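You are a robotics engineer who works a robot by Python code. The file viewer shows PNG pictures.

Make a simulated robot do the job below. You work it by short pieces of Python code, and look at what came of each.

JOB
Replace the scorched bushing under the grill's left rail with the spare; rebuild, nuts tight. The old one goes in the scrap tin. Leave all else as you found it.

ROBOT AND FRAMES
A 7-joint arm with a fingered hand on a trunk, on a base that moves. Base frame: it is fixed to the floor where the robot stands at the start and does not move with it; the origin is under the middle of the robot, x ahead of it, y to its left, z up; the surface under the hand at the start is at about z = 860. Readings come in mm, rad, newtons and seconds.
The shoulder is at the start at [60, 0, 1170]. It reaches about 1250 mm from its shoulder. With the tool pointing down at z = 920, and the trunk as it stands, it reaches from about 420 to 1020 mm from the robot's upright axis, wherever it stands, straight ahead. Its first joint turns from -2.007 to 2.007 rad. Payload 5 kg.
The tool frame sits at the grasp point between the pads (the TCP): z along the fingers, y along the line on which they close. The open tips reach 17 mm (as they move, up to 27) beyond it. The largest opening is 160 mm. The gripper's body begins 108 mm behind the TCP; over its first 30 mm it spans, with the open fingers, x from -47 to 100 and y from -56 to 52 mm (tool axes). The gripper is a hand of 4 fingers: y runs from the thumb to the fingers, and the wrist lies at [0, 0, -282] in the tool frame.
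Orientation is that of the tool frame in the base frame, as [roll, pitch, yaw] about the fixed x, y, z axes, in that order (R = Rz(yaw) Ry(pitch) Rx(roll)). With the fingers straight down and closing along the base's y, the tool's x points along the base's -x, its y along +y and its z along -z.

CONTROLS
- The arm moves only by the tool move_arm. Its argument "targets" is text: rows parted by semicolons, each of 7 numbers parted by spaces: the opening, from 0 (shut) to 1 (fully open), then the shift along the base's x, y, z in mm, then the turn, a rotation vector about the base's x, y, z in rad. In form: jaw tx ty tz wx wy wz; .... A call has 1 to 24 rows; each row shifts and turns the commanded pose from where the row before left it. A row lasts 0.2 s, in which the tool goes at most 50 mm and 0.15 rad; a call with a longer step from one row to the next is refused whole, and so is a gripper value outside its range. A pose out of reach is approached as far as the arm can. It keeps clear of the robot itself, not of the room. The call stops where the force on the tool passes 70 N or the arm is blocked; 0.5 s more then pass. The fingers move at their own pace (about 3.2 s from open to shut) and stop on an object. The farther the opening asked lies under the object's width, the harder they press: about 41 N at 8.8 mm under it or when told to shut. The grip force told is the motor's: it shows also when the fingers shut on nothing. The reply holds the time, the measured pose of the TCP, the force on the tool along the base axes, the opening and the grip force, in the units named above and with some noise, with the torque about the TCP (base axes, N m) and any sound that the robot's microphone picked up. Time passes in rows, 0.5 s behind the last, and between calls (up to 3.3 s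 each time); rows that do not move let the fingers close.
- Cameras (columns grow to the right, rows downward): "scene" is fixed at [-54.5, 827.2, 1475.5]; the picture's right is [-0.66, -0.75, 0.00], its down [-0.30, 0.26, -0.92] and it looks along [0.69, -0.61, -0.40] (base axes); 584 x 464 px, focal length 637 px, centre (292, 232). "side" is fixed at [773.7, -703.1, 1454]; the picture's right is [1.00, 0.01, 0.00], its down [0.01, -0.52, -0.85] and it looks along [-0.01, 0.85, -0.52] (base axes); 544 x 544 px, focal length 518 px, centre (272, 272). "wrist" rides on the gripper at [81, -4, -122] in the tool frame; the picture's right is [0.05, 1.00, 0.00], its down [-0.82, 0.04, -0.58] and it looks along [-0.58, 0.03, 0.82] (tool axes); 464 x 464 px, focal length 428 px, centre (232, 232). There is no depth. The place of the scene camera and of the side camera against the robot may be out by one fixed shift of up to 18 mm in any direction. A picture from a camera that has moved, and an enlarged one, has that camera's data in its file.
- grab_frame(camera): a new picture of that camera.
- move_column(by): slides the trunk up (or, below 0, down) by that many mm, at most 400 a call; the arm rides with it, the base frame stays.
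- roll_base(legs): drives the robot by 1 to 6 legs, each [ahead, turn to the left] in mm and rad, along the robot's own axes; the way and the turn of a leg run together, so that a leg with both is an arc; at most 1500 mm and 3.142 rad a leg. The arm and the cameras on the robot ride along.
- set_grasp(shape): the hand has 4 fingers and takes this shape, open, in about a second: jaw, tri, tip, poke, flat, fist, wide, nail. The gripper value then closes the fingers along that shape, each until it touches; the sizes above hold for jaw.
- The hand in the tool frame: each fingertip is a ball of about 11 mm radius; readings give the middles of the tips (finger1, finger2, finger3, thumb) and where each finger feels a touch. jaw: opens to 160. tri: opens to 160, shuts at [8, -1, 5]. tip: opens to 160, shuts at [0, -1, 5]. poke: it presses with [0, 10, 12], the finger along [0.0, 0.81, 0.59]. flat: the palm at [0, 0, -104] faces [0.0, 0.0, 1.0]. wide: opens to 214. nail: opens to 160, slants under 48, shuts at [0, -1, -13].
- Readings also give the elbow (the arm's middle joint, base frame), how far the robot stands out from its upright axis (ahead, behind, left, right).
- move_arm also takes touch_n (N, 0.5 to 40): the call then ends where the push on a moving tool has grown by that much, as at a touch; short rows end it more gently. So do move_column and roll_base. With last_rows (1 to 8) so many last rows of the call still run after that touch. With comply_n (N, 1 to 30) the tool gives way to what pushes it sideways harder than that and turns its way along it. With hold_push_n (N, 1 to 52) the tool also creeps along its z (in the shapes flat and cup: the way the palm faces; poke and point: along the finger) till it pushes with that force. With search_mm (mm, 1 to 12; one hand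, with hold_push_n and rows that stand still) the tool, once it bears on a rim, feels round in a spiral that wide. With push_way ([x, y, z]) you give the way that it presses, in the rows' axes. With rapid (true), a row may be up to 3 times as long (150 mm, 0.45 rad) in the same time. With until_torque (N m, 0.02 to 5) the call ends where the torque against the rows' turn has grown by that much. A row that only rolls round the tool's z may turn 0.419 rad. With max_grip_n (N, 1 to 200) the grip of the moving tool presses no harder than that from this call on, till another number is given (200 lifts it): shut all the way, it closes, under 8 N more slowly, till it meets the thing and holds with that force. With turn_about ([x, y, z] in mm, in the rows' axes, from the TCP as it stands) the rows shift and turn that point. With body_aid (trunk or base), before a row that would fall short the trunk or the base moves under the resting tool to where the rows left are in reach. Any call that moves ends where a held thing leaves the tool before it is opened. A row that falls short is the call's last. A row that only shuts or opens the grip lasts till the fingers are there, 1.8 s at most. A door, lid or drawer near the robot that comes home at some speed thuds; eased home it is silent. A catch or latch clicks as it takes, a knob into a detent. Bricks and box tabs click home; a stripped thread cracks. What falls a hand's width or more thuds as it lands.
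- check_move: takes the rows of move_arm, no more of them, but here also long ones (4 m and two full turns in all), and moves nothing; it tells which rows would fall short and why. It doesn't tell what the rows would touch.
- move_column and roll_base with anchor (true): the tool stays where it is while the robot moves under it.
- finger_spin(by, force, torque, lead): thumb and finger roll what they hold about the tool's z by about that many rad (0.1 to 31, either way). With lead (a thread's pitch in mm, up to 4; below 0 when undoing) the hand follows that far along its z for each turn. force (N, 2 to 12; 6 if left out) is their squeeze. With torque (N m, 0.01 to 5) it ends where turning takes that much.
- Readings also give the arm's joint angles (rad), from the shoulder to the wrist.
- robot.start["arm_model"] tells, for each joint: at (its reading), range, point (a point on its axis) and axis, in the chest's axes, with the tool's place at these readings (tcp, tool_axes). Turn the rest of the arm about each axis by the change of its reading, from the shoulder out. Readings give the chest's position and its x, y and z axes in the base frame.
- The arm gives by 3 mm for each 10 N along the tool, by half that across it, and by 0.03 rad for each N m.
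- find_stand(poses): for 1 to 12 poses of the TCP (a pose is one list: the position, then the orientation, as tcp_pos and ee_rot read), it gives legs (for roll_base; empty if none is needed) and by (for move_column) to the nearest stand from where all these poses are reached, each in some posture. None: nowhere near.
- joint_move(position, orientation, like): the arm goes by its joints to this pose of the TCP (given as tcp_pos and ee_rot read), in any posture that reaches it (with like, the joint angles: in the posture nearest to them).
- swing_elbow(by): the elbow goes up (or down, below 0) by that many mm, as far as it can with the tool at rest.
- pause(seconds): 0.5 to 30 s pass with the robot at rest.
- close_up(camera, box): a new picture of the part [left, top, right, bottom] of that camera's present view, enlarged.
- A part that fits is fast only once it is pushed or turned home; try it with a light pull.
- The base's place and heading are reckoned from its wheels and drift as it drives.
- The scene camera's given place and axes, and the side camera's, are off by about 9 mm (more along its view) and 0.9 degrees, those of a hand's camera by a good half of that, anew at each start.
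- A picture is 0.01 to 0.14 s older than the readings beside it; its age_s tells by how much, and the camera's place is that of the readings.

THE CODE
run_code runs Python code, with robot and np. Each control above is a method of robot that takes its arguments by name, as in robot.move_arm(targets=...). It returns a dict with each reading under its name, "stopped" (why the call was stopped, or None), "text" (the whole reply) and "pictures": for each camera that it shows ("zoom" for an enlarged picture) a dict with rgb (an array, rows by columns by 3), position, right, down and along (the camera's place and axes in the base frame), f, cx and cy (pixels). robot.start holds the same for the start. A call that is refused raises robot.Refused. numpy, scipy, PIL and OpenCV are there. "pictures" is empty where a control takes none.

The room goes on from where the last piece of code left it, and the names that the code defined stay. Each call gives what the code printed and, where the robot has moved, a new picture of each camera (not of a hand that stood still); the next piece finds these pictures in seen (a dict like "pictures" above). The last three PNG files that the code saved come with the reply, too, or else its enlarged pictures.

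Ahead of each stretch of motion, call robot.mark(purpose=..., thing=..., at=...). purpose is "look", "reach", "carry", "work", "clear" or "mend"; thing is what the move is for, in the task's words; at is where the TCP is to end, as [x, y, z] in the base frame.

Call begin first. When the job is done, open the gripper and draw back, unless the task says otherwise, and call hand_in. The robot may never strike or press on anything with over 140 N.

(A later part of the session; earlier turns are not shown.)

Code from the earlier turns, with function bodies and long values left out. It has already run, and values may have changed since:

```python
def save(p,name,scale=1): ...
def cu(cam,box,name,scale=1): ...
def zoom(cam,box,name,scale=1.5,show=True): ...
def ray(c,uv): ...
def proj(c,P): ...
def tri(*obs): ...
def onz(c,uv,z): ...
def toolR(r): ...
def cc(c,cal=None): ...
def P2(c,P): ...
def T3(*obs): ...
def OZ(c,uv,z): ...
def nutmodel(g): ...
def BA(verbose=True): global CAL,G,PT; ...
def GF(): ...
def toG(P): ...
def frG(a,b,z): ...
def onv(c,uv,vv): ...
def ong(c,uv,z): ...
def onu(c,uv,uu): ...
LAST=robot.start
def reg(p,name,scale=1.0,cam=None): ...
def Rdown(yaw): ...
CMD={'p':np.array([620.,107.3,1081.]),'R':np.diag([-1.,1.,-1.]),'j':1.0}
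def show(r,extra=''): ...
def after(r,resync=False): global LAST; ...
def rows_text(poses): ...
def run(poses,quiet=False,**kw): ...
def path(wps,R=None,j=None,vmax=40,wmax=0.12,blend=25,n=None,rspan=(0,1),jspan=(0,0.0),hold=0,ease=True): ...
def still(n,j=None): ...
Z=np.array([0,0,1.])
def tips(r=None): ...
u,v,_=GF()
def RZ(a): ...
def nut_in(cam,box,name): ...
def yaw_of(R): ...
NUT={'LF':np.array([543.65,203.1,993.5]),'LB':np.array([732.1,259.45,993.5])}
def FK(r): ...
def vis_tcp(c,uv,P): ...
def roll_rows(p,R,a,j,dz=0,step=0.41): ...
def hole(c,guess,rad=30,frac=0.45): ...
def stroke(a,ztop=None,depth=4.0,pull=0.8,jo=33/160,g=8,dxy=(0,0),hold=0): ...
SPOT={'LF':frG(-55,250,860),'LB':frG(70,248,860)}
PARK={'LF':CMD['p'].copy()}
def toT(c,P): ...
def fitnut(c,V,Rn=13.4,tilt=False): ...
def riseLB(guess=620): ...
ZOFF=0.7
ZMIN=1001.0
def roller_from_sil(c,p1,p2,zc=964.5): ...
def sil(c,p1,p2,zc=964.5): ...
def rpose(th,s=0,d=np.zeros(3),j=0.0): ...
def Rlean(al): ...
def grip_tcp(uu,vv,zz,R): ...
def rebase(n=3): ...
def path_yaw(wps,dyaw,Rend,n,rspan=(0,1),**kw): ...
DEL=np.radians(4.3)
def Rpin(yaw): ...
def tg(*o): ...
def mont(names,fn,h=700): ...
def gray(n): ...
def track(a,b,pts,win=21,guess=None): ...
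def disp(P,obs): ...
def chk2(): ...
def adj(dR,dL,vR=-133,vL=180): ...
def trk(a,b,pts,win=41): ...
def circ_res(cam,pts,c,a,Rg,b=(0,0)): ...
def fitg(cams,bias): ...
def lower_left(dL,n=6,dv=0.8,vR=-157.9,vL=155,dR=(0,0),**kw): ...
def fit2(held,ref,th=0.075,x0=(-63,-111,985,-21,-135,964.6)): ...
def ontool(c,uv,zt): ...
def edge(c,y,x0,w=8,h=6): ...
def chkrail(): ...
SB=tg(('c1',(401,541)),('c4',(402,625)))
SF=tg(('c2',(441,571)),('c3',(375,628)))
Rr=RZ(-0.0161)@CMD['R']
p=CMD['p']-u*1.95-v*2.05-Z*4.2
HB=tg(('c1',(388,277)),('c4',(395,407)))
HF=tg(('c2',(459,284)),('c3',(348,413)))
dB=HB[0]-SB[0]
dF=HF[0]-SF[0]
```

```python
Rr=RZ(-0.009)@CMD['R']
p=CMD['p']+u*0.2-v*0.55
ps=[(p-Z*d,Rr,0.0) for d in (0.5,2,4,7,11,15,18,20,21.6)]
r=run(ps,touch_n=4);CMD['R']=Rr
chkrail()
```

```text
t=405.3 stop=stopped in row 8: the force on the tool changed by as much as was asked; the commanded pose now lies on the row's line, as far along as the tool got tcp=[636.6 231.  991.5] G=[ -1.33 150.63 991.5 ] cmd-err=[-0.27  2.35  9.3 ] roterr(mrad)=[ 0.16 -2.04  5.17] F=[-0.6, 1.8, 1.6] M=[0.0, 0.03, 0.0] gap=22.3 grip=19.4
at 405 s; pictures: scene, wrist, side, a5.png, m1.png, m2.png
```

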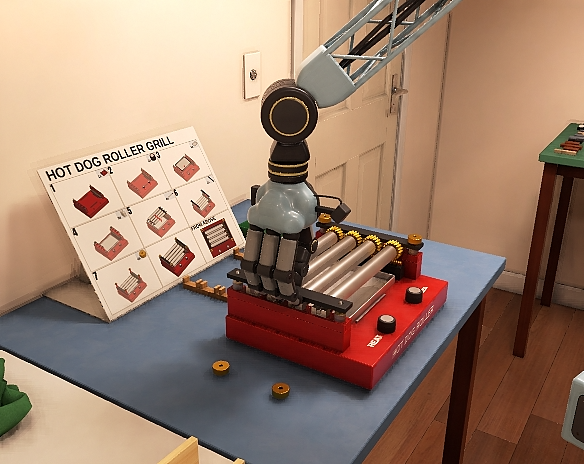

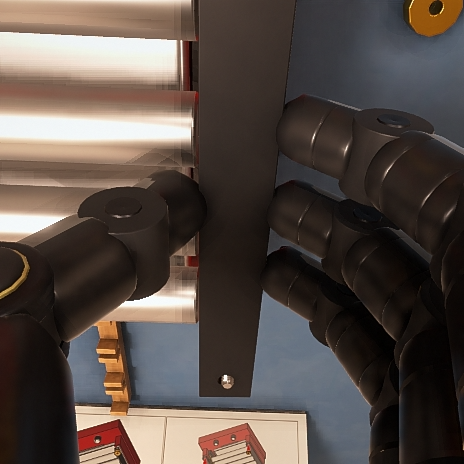

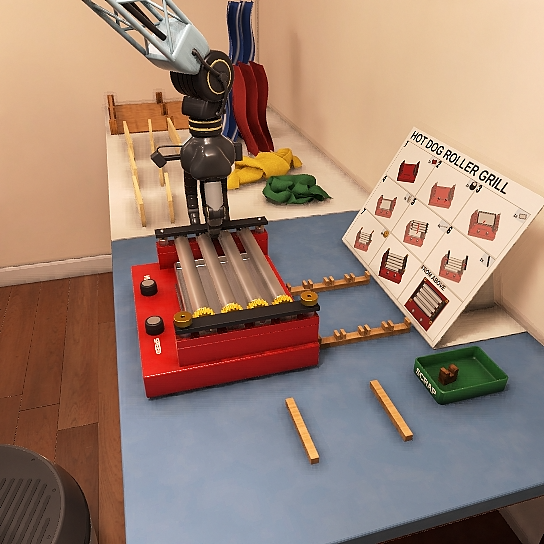

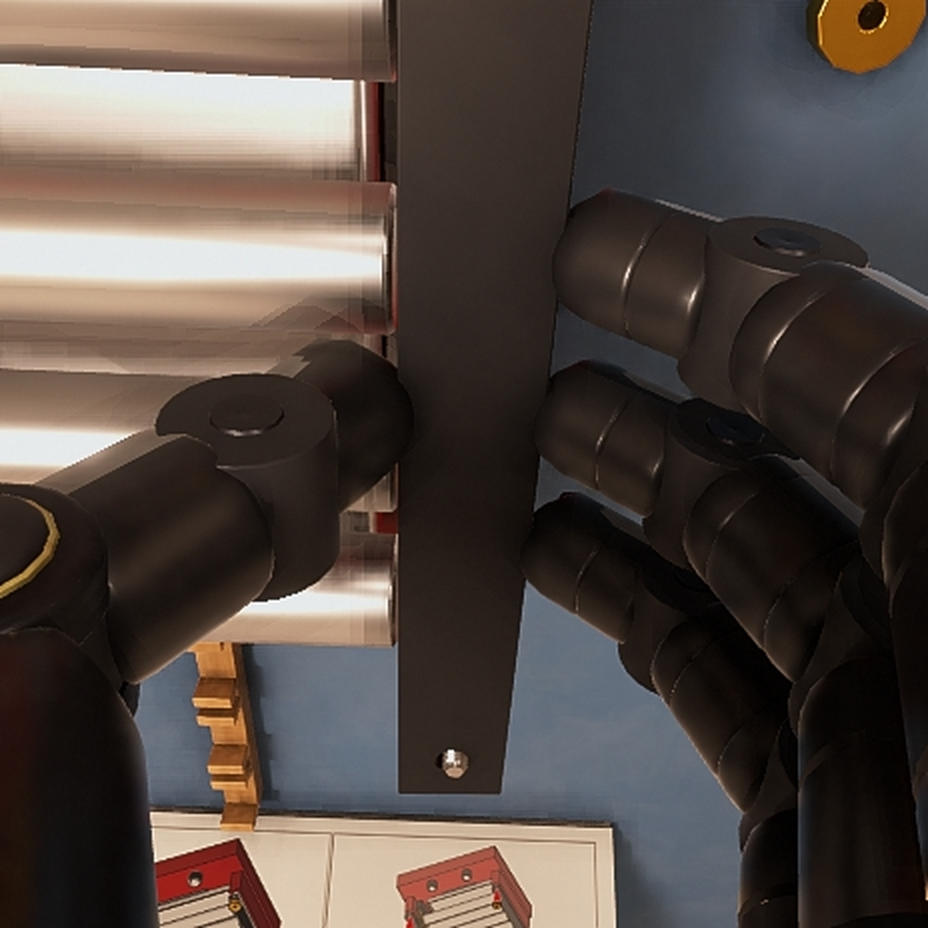

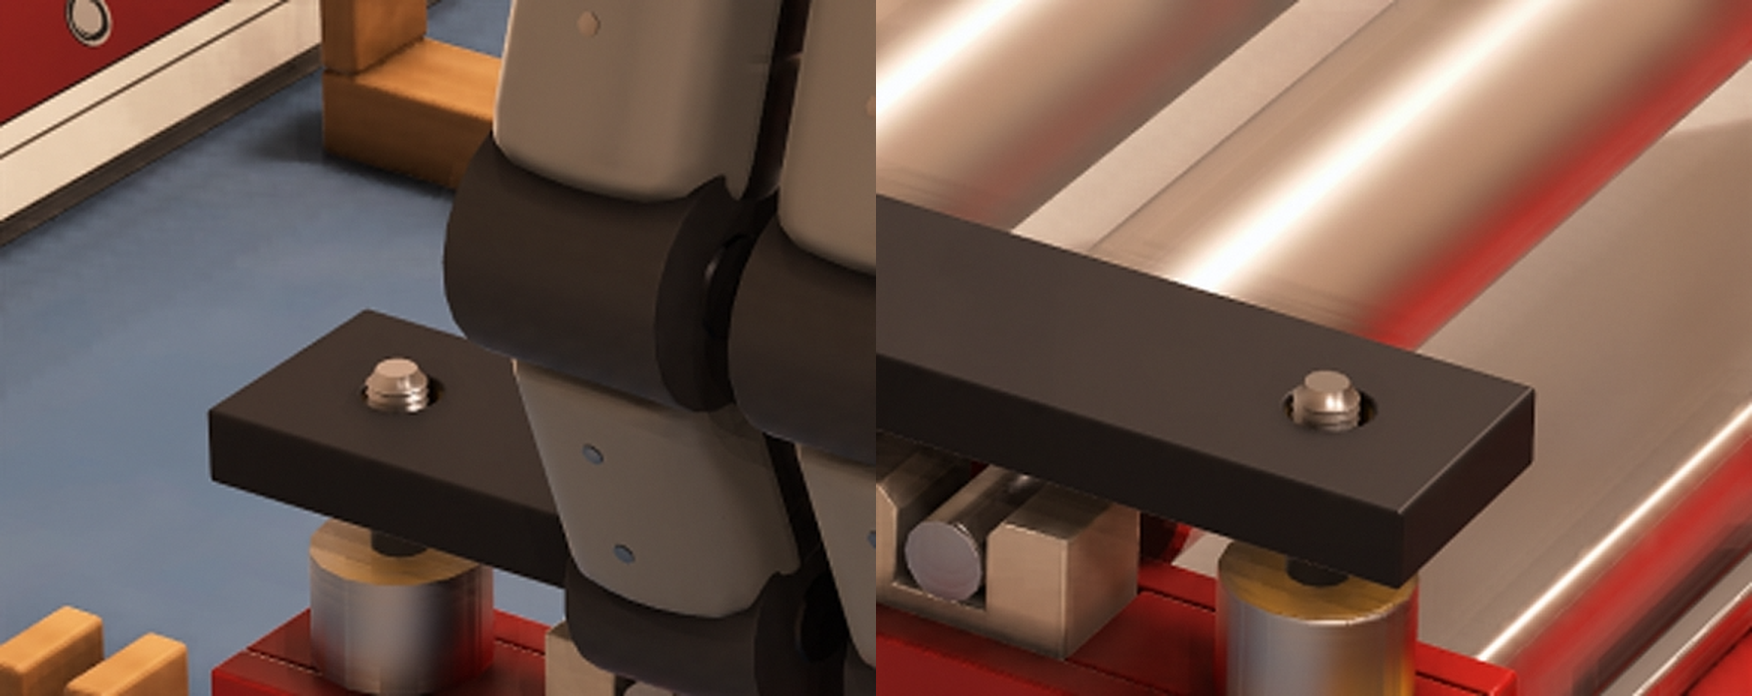

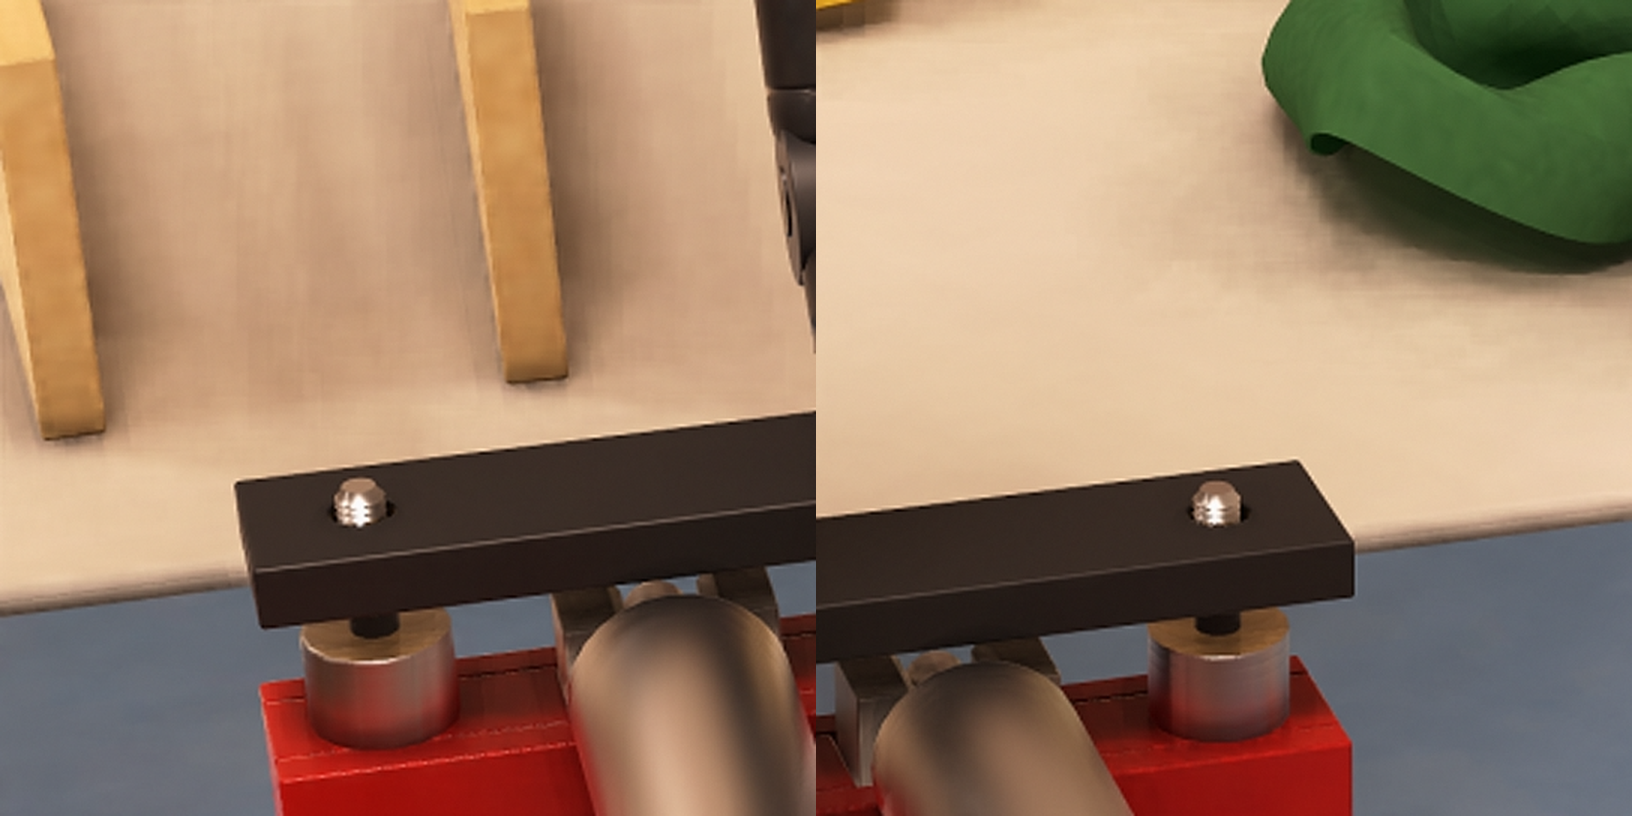

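```python
p=CMD['p']+v*0.9+u*0.2
ps=[(p-Z*d,Rr,0.0) for d in (0,1.5,3.5,5.5,7,8.5)]
r=run(ps,touch_n=5);CMD['R']=Rr
chkrail()
```

```text
t=406.6 stop=stopped in row 4: the force on the tool changed by as much as was asked; the commanded pose now lies on the row's line, as far along as the tool got tcp=[636.7 231.2 991.5] G=[ -1.18 150.79 991.5 ] cmd-err=[ 0.17 -0.72  8.5 ] roterr(mrad)=[ 0.16 -2.04  5.17] F=[0.2, 0.8, 1.7] M=[-0.01, -0.02, 0.02] gap=22.3 grip=19.9
at 407 s; pictures: scene, wrist, side, a5.png, m1.png, m2.png
```

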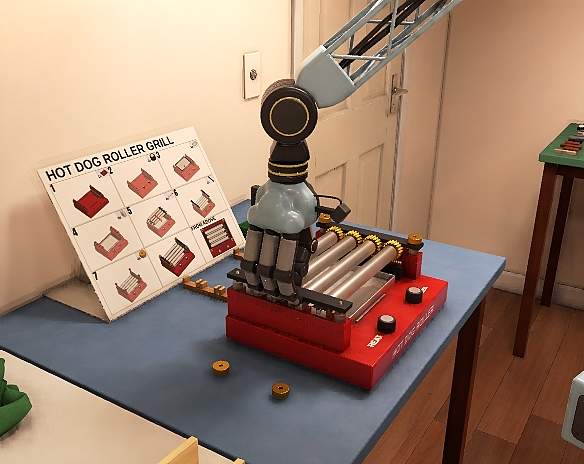

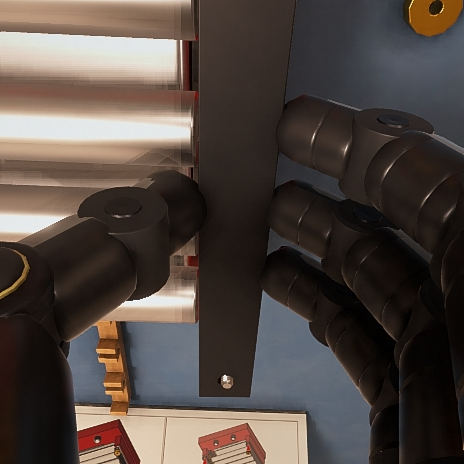

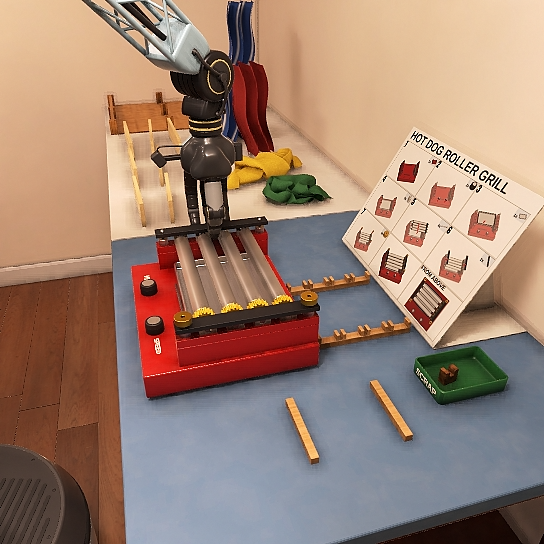

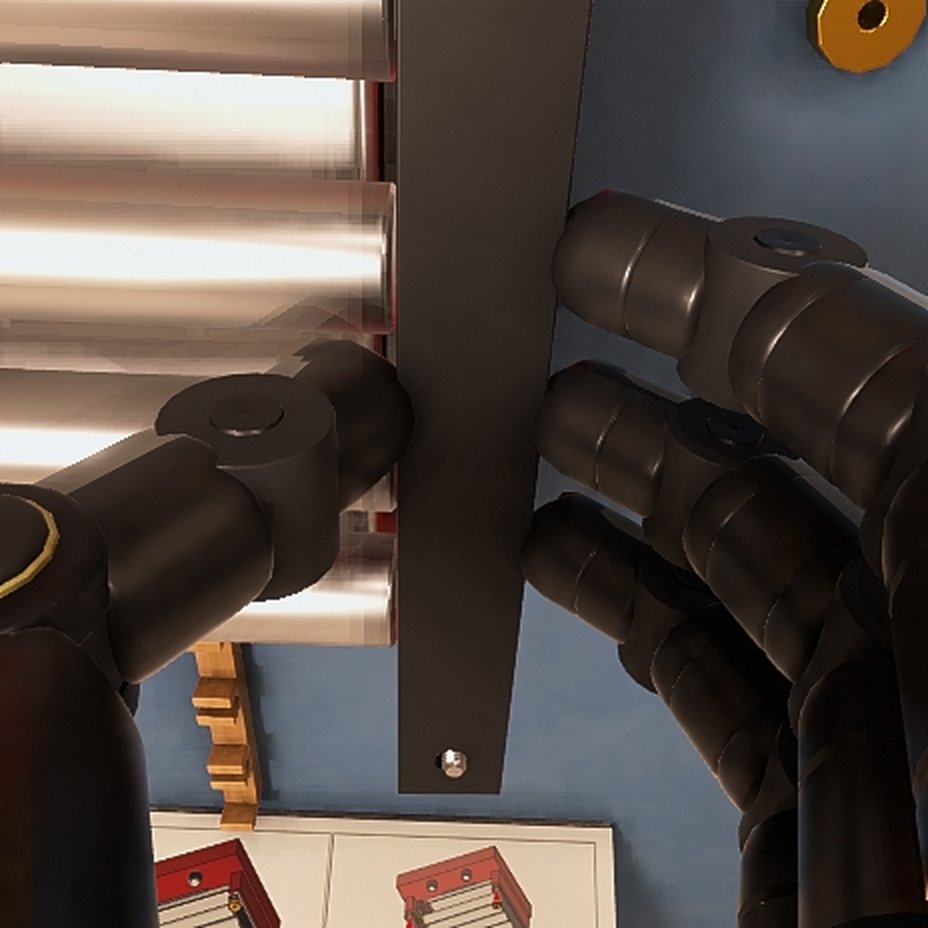

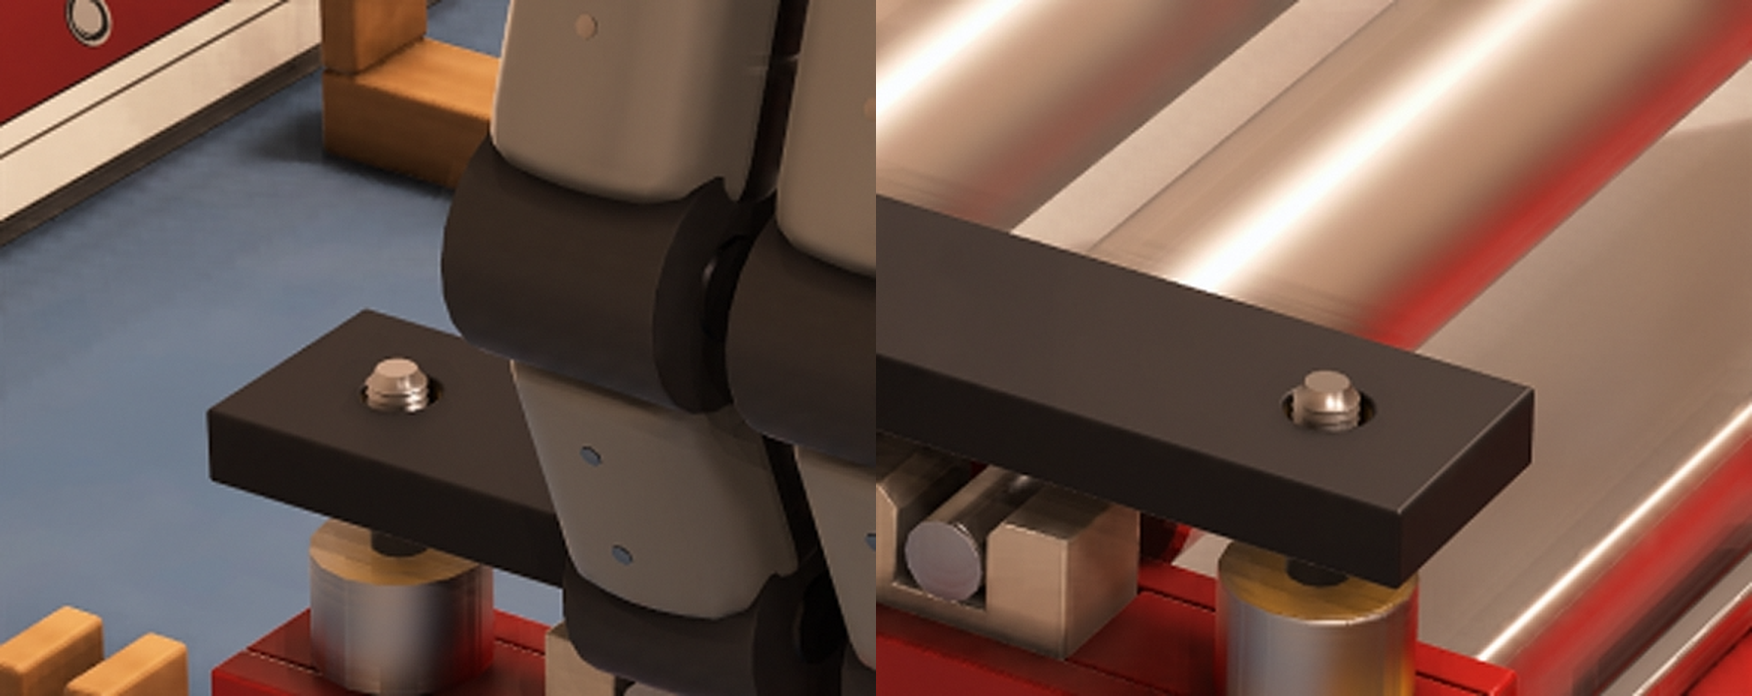

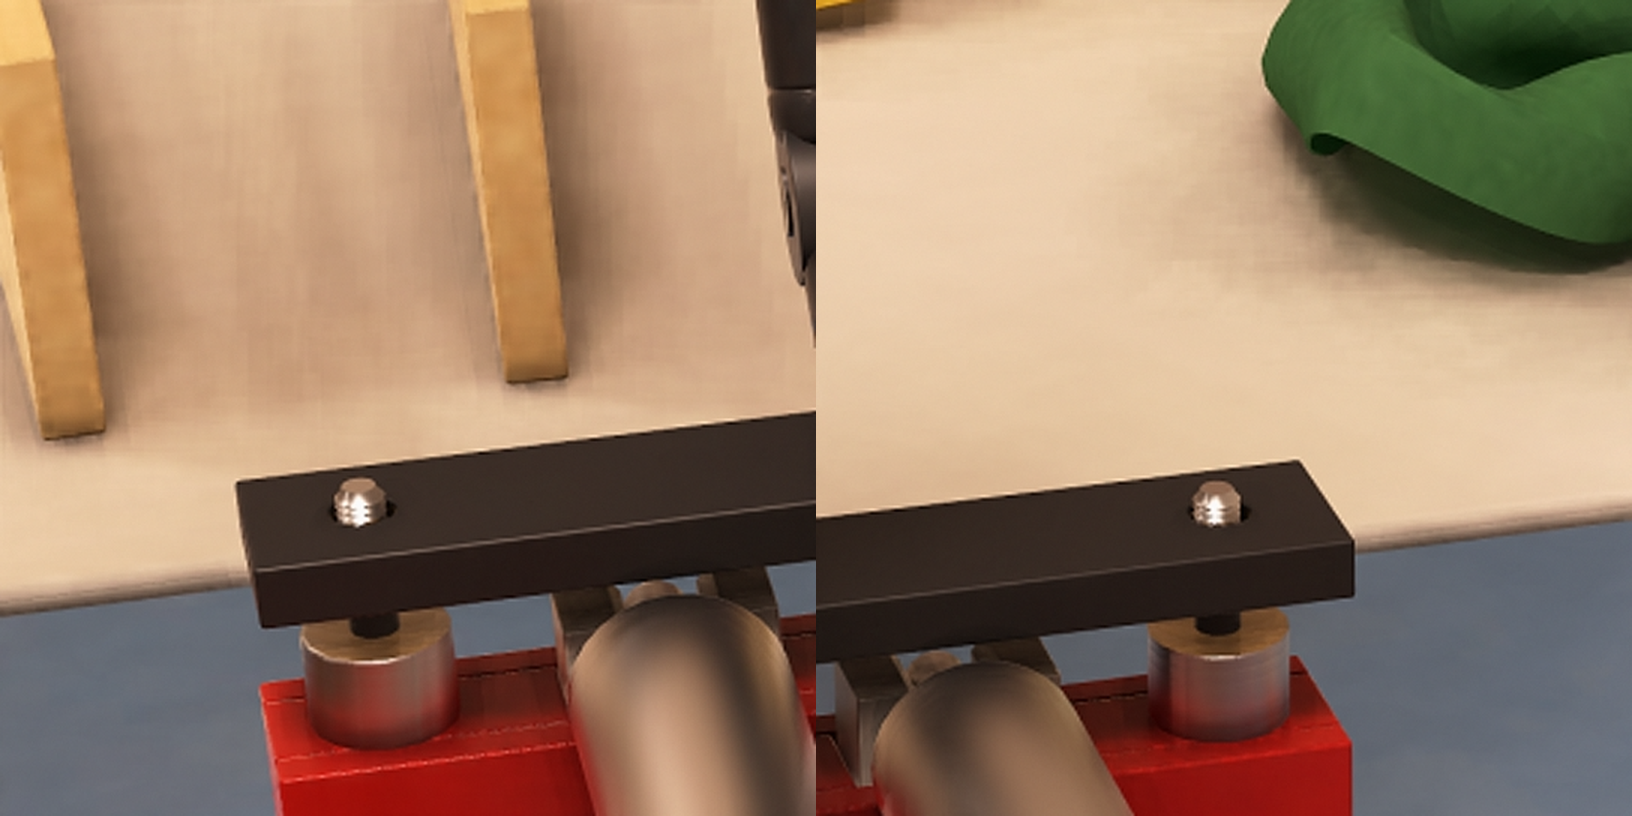

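```python
print(tg(('c1',(401,393)),('c4',(404,513))),tg(('c2',(453,410)),('c3',(363,512))))
zoom('side',[170,205,240,255],'b1',2,True)
zoom('wrist',[150,0,250,170],'b2',2,True)
zoom('wrist',[150,230,260,410],'b3',2,True)
print(LAST['text'])
```

```text
(array([ 98.53, 149.6 , 987.11]), np.float64(0.1)) (array([-98.25, 149.61, 987.25]), np.float64(0.13))
time: 406.6
tcp_pos: [636.7, 231.2, 991.5]
ee_rot: [3.142, 0.002, -2.862]
contact_force: [0.2, 0.8, 1.7]
moment: [-0.01, -0.02, 0.02]
finger_gap: 22.3
finger_force: 19.9
shape: jaw
fingertips: [[29.2, 20.6, 5.8], [0.8, 21.2, 6.3], [-30.2, 20.8, 5.8], [0.2, -22.9, 4.5]]
touch: [[30.0, 11.5, 6.4], [0.6, 13.0, 6.0], [-29.9, 13.7, 5.9], [-0.3, -12.7, 3.5]]
joint angles: [0.22, 0.649, 0.791, 1.897, -0.607, 0.852, -0.963]
elbow: [385.3, -41.6, 1551.9]
joints allow a turn about the tool's z of: [5.411, -2.443]
trunk travel left (down, up): [-526.0, 464.0]
robot x, y, heading: [-1.5, -2.4, -0.0]
stands out: [705.0, 310.0, 350.0, 350.0]
chest position: [0.4, 1.2, 1170.8]
chest axes: [[1.0, 0.0, 0.0], [0.0, 1.0, -0.0001], [0.0, 0.0001, 1.0]]
stopped in row 4: the force on the tool changed by as much as was asked; the commanded pose now lies on the row's line, as far along as the tool got
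at 407 s; pictures: b1.png, b2.png, b3.png
```

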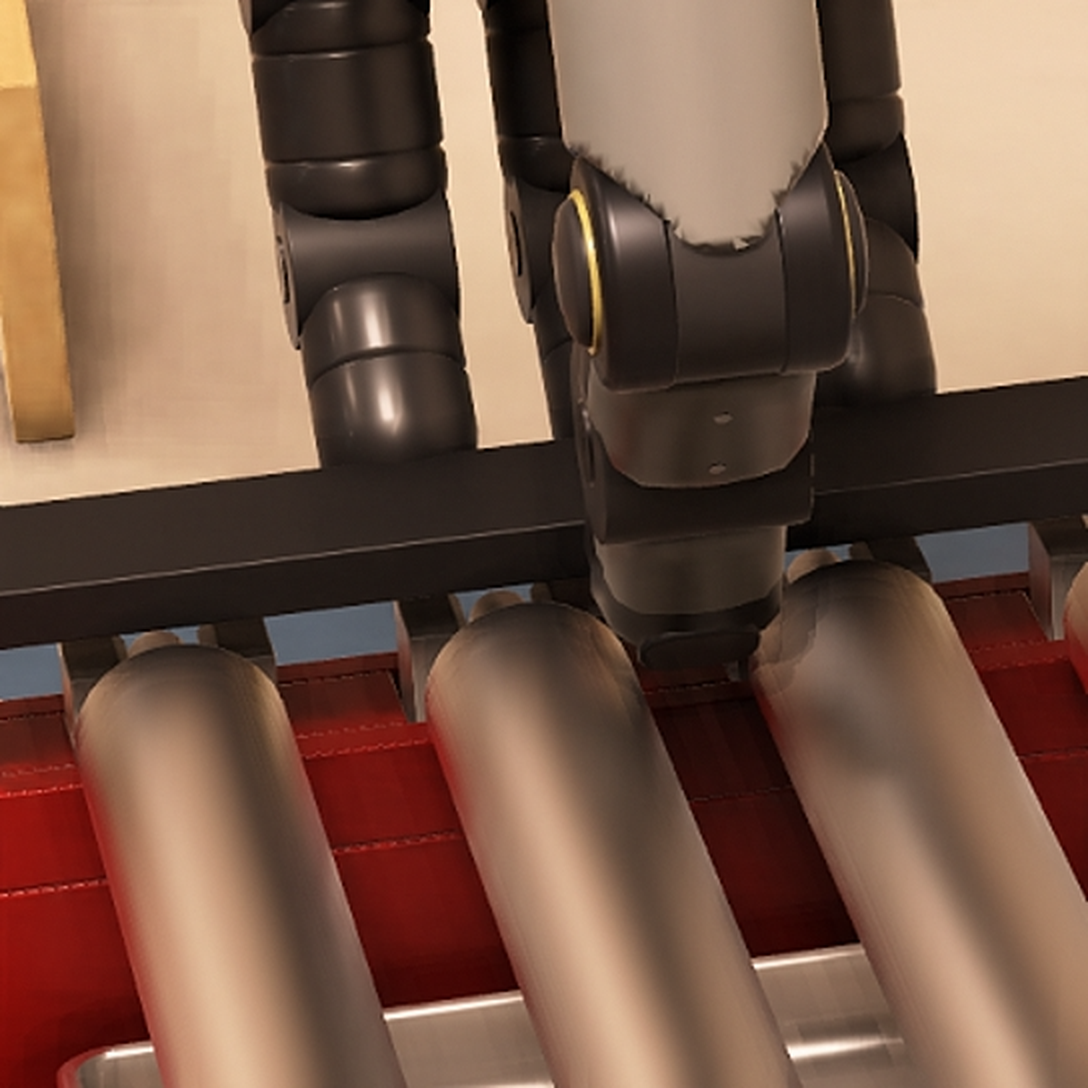

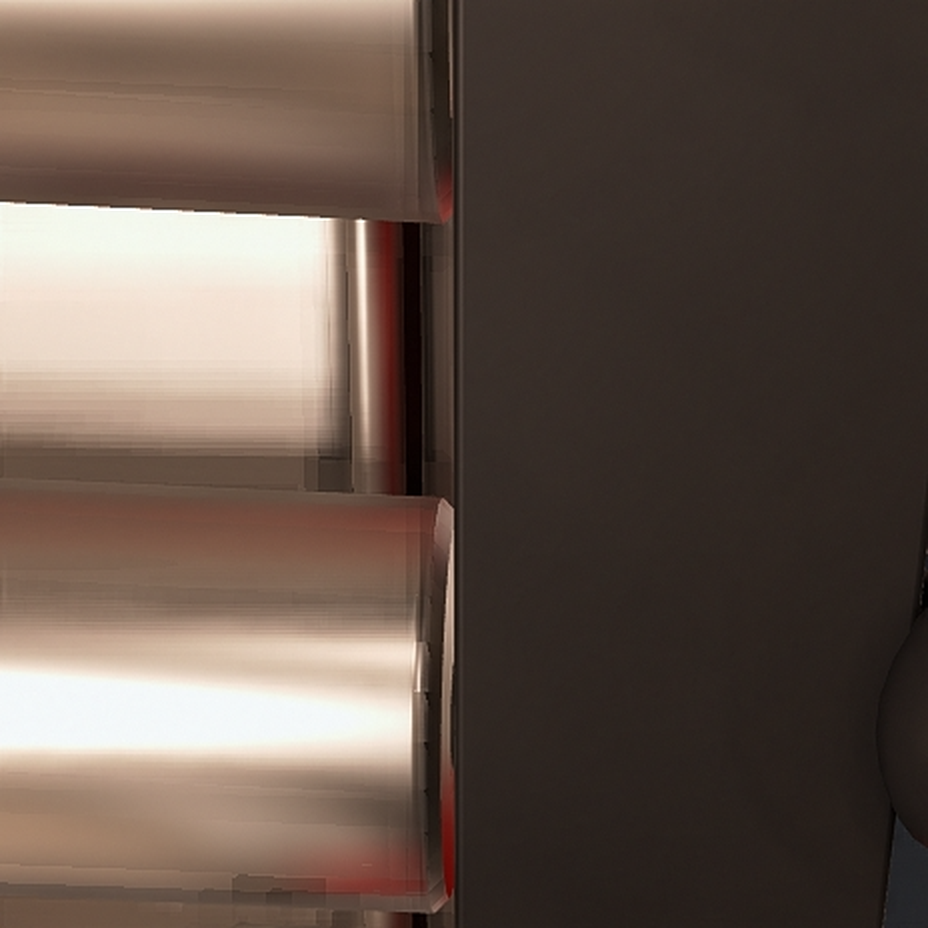

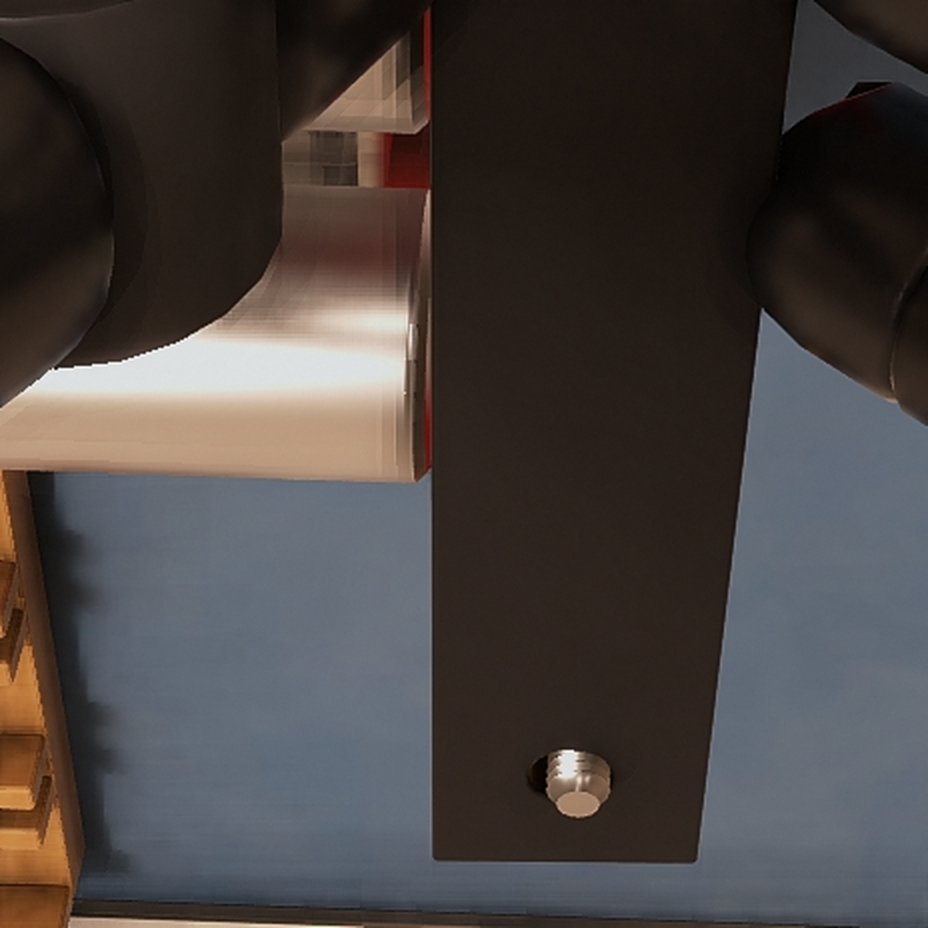

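```python
p0=CMD['p'].copy()
p=p0+v*0.9
ps=[(p0+Z*1.6,Rr,0.0),(p+Z*1.6,Rr,0.0),(p+Z*1.6,Rr,0.0)]+[(p-Z*d,Rr,0.0) for d in (0,1.5,3.5,5.5,7,8.2)]
r=run(ps,touch_n=5);CMD['R']=Rr
chkrail()
```

```text
t=408.7 stop=None tcp=[636.2 231.9 982.6] G=[ -1.46 151.61 982.6 ] cmd-err=[-0.24 -0.16 -0.7 ] roterr(mrad)=[ 0.43 -3.    5.17] F=[1.7, -0.8, -1.4] M=[-0.01, -0.01, 0.0] gap=21.9 grip=20.0
at 409 s; pictures: scene, wrist, side, a5.png, m1.png, m2.png
```

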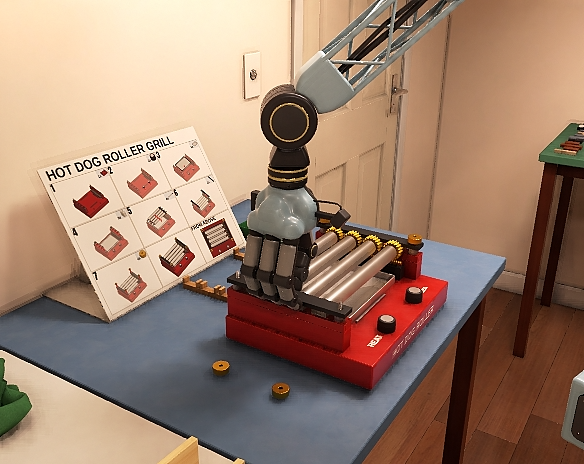

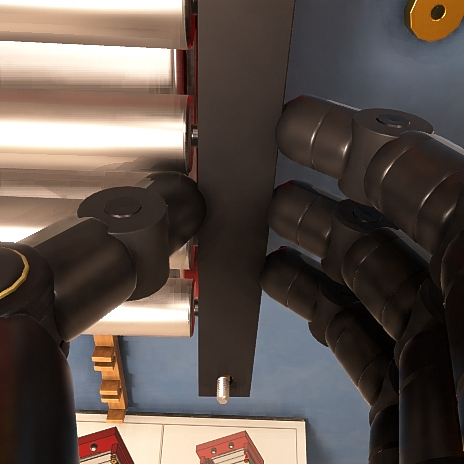

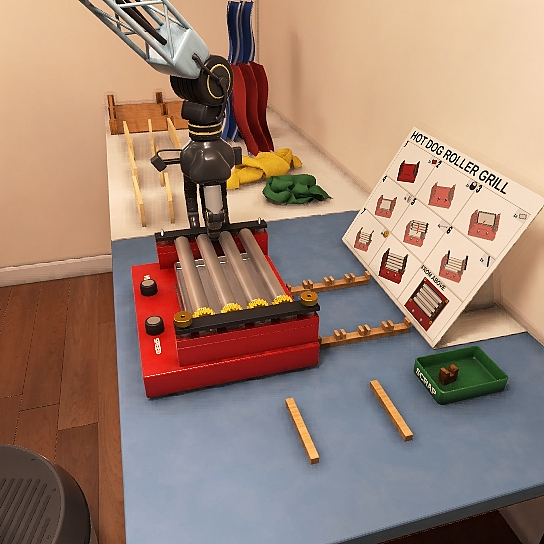

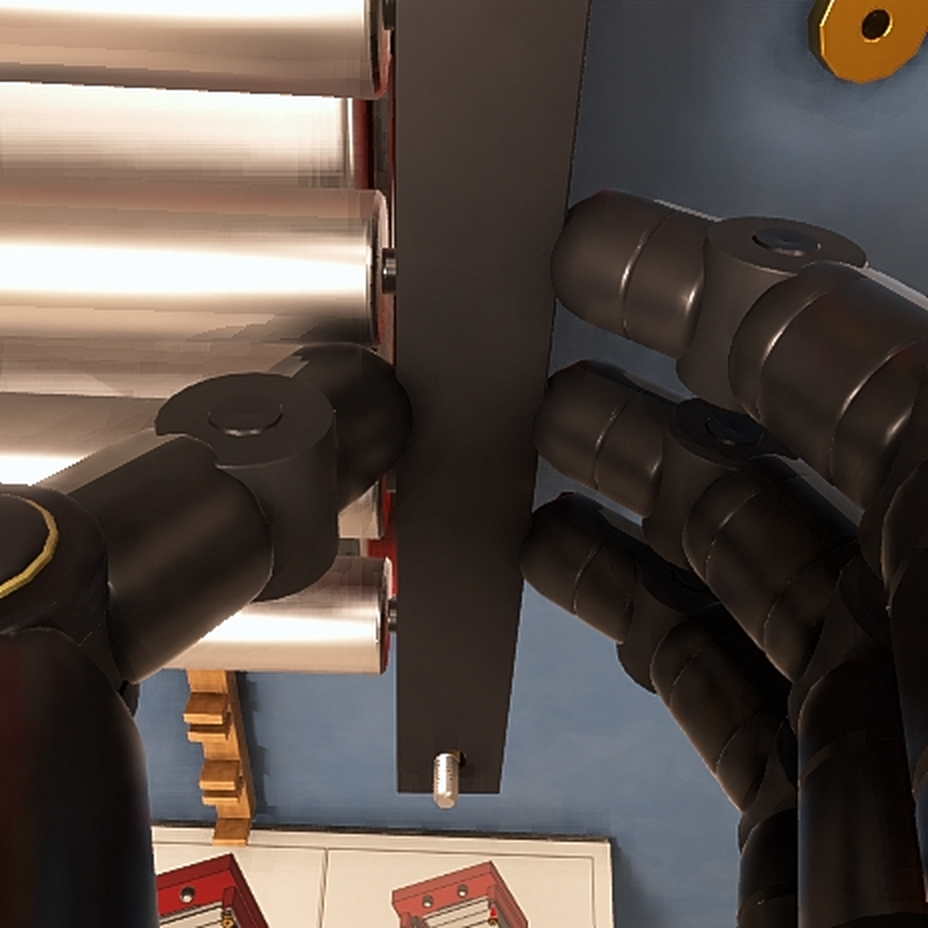

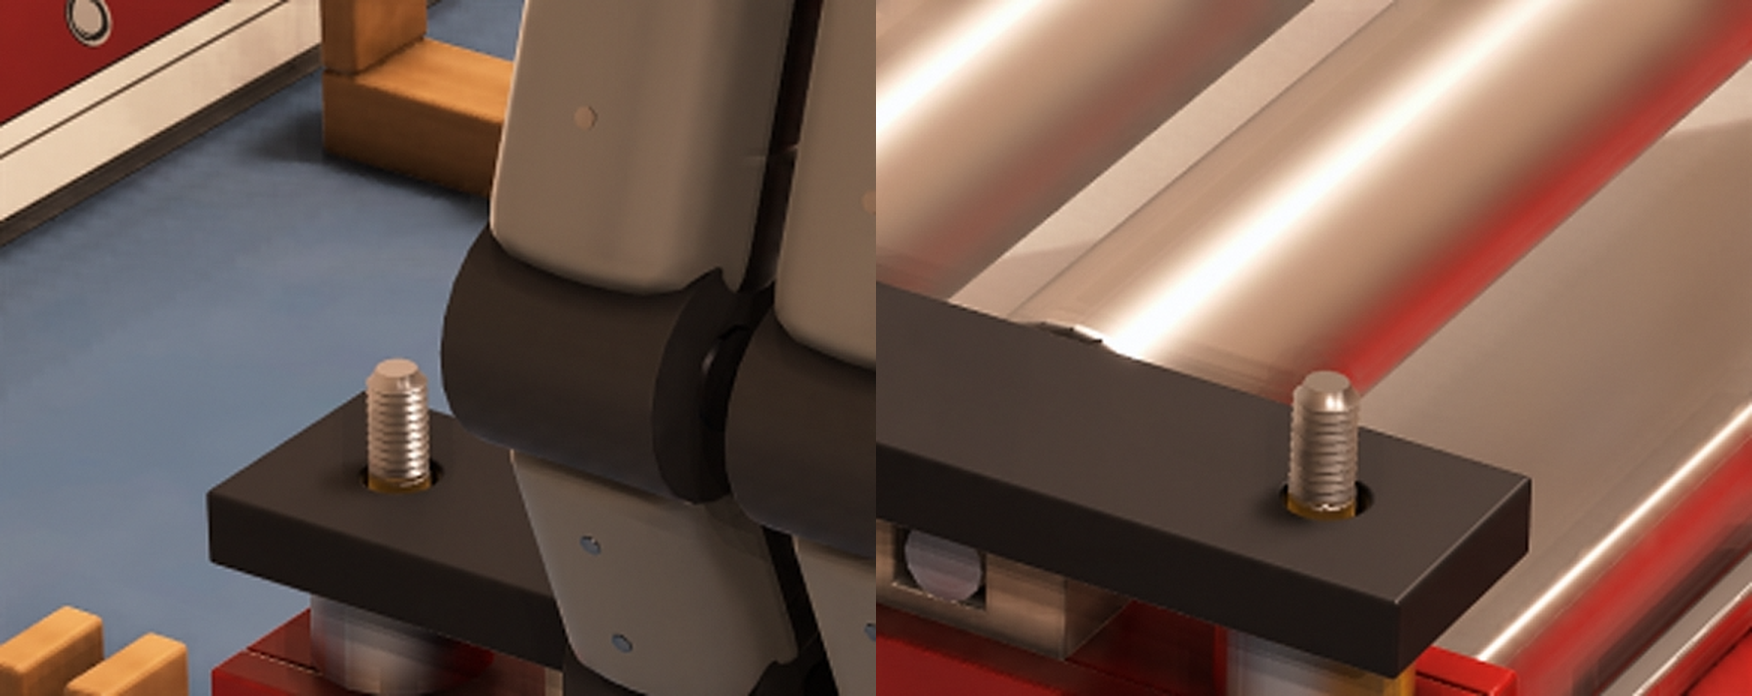

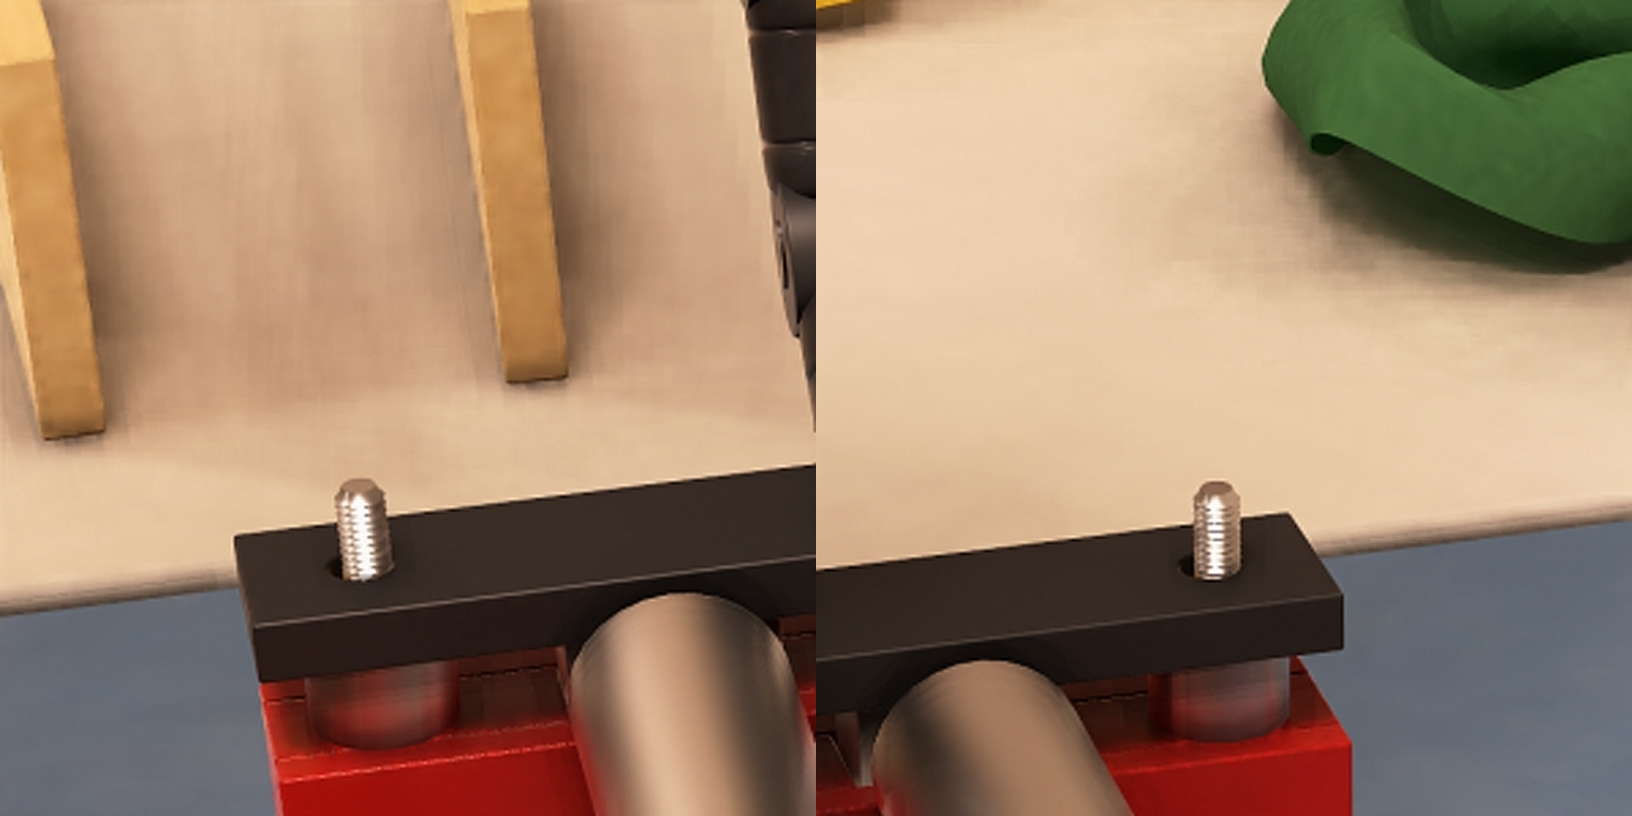

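```python
print(tg(('c1',(402,476)),('c4',(394,567))),tg(('c2',(451,500)),('c3',(362,568))))
robot.mark(purpose='clear',thing='left rail',at=list(CMD['p']+Z*35))
p=CMD['p'].copy();R=CMD['R'];jo=34/160
r=run([(p,R,jo)]+[(p+Z*d,R,jo) for d in (3,10,22,32,36)])
chkrail()
print(PARK,SPOT,NUT,ZOFF,ZMIN,DEL)
```

```text
(array([ 97.52, 151.12, 979.04]), np.float64(0.13)) (array([-99.13, 151.05, 979.14]), np.float64(0.18))
t=411.1 stop=None tcp=[ 636.4  231.8 1018.8] G=[  -1.3   151.45 1018.8 ] cmd-err=[-0.04 -0.26 -0.5 ] roterr(mrad)=[ 0.43 -3.    5.17] F=[-0.1, -1.4, 0.4] M=[-0.01, -0.04, 0.0] gap=33.1 grip=0.2 
{'LF': array([559.4, 310.6, 879.3]), 'LB': array([665.3, 344.7, 879.4])} {'LF': array([556.72, 310.83, 860.  ]), 'LB': array([666.33, 345.69, 860.  ])} {'LF': array([543.65, 203.1 , 993.5 ]), 'LB': array([732.1 , 259.45, 993.5 ])} 0.7 1001.0 0.07504915783575616
at 411 s; pictures: scene, wrist, side, a5.png, m1.png, m2.png
```

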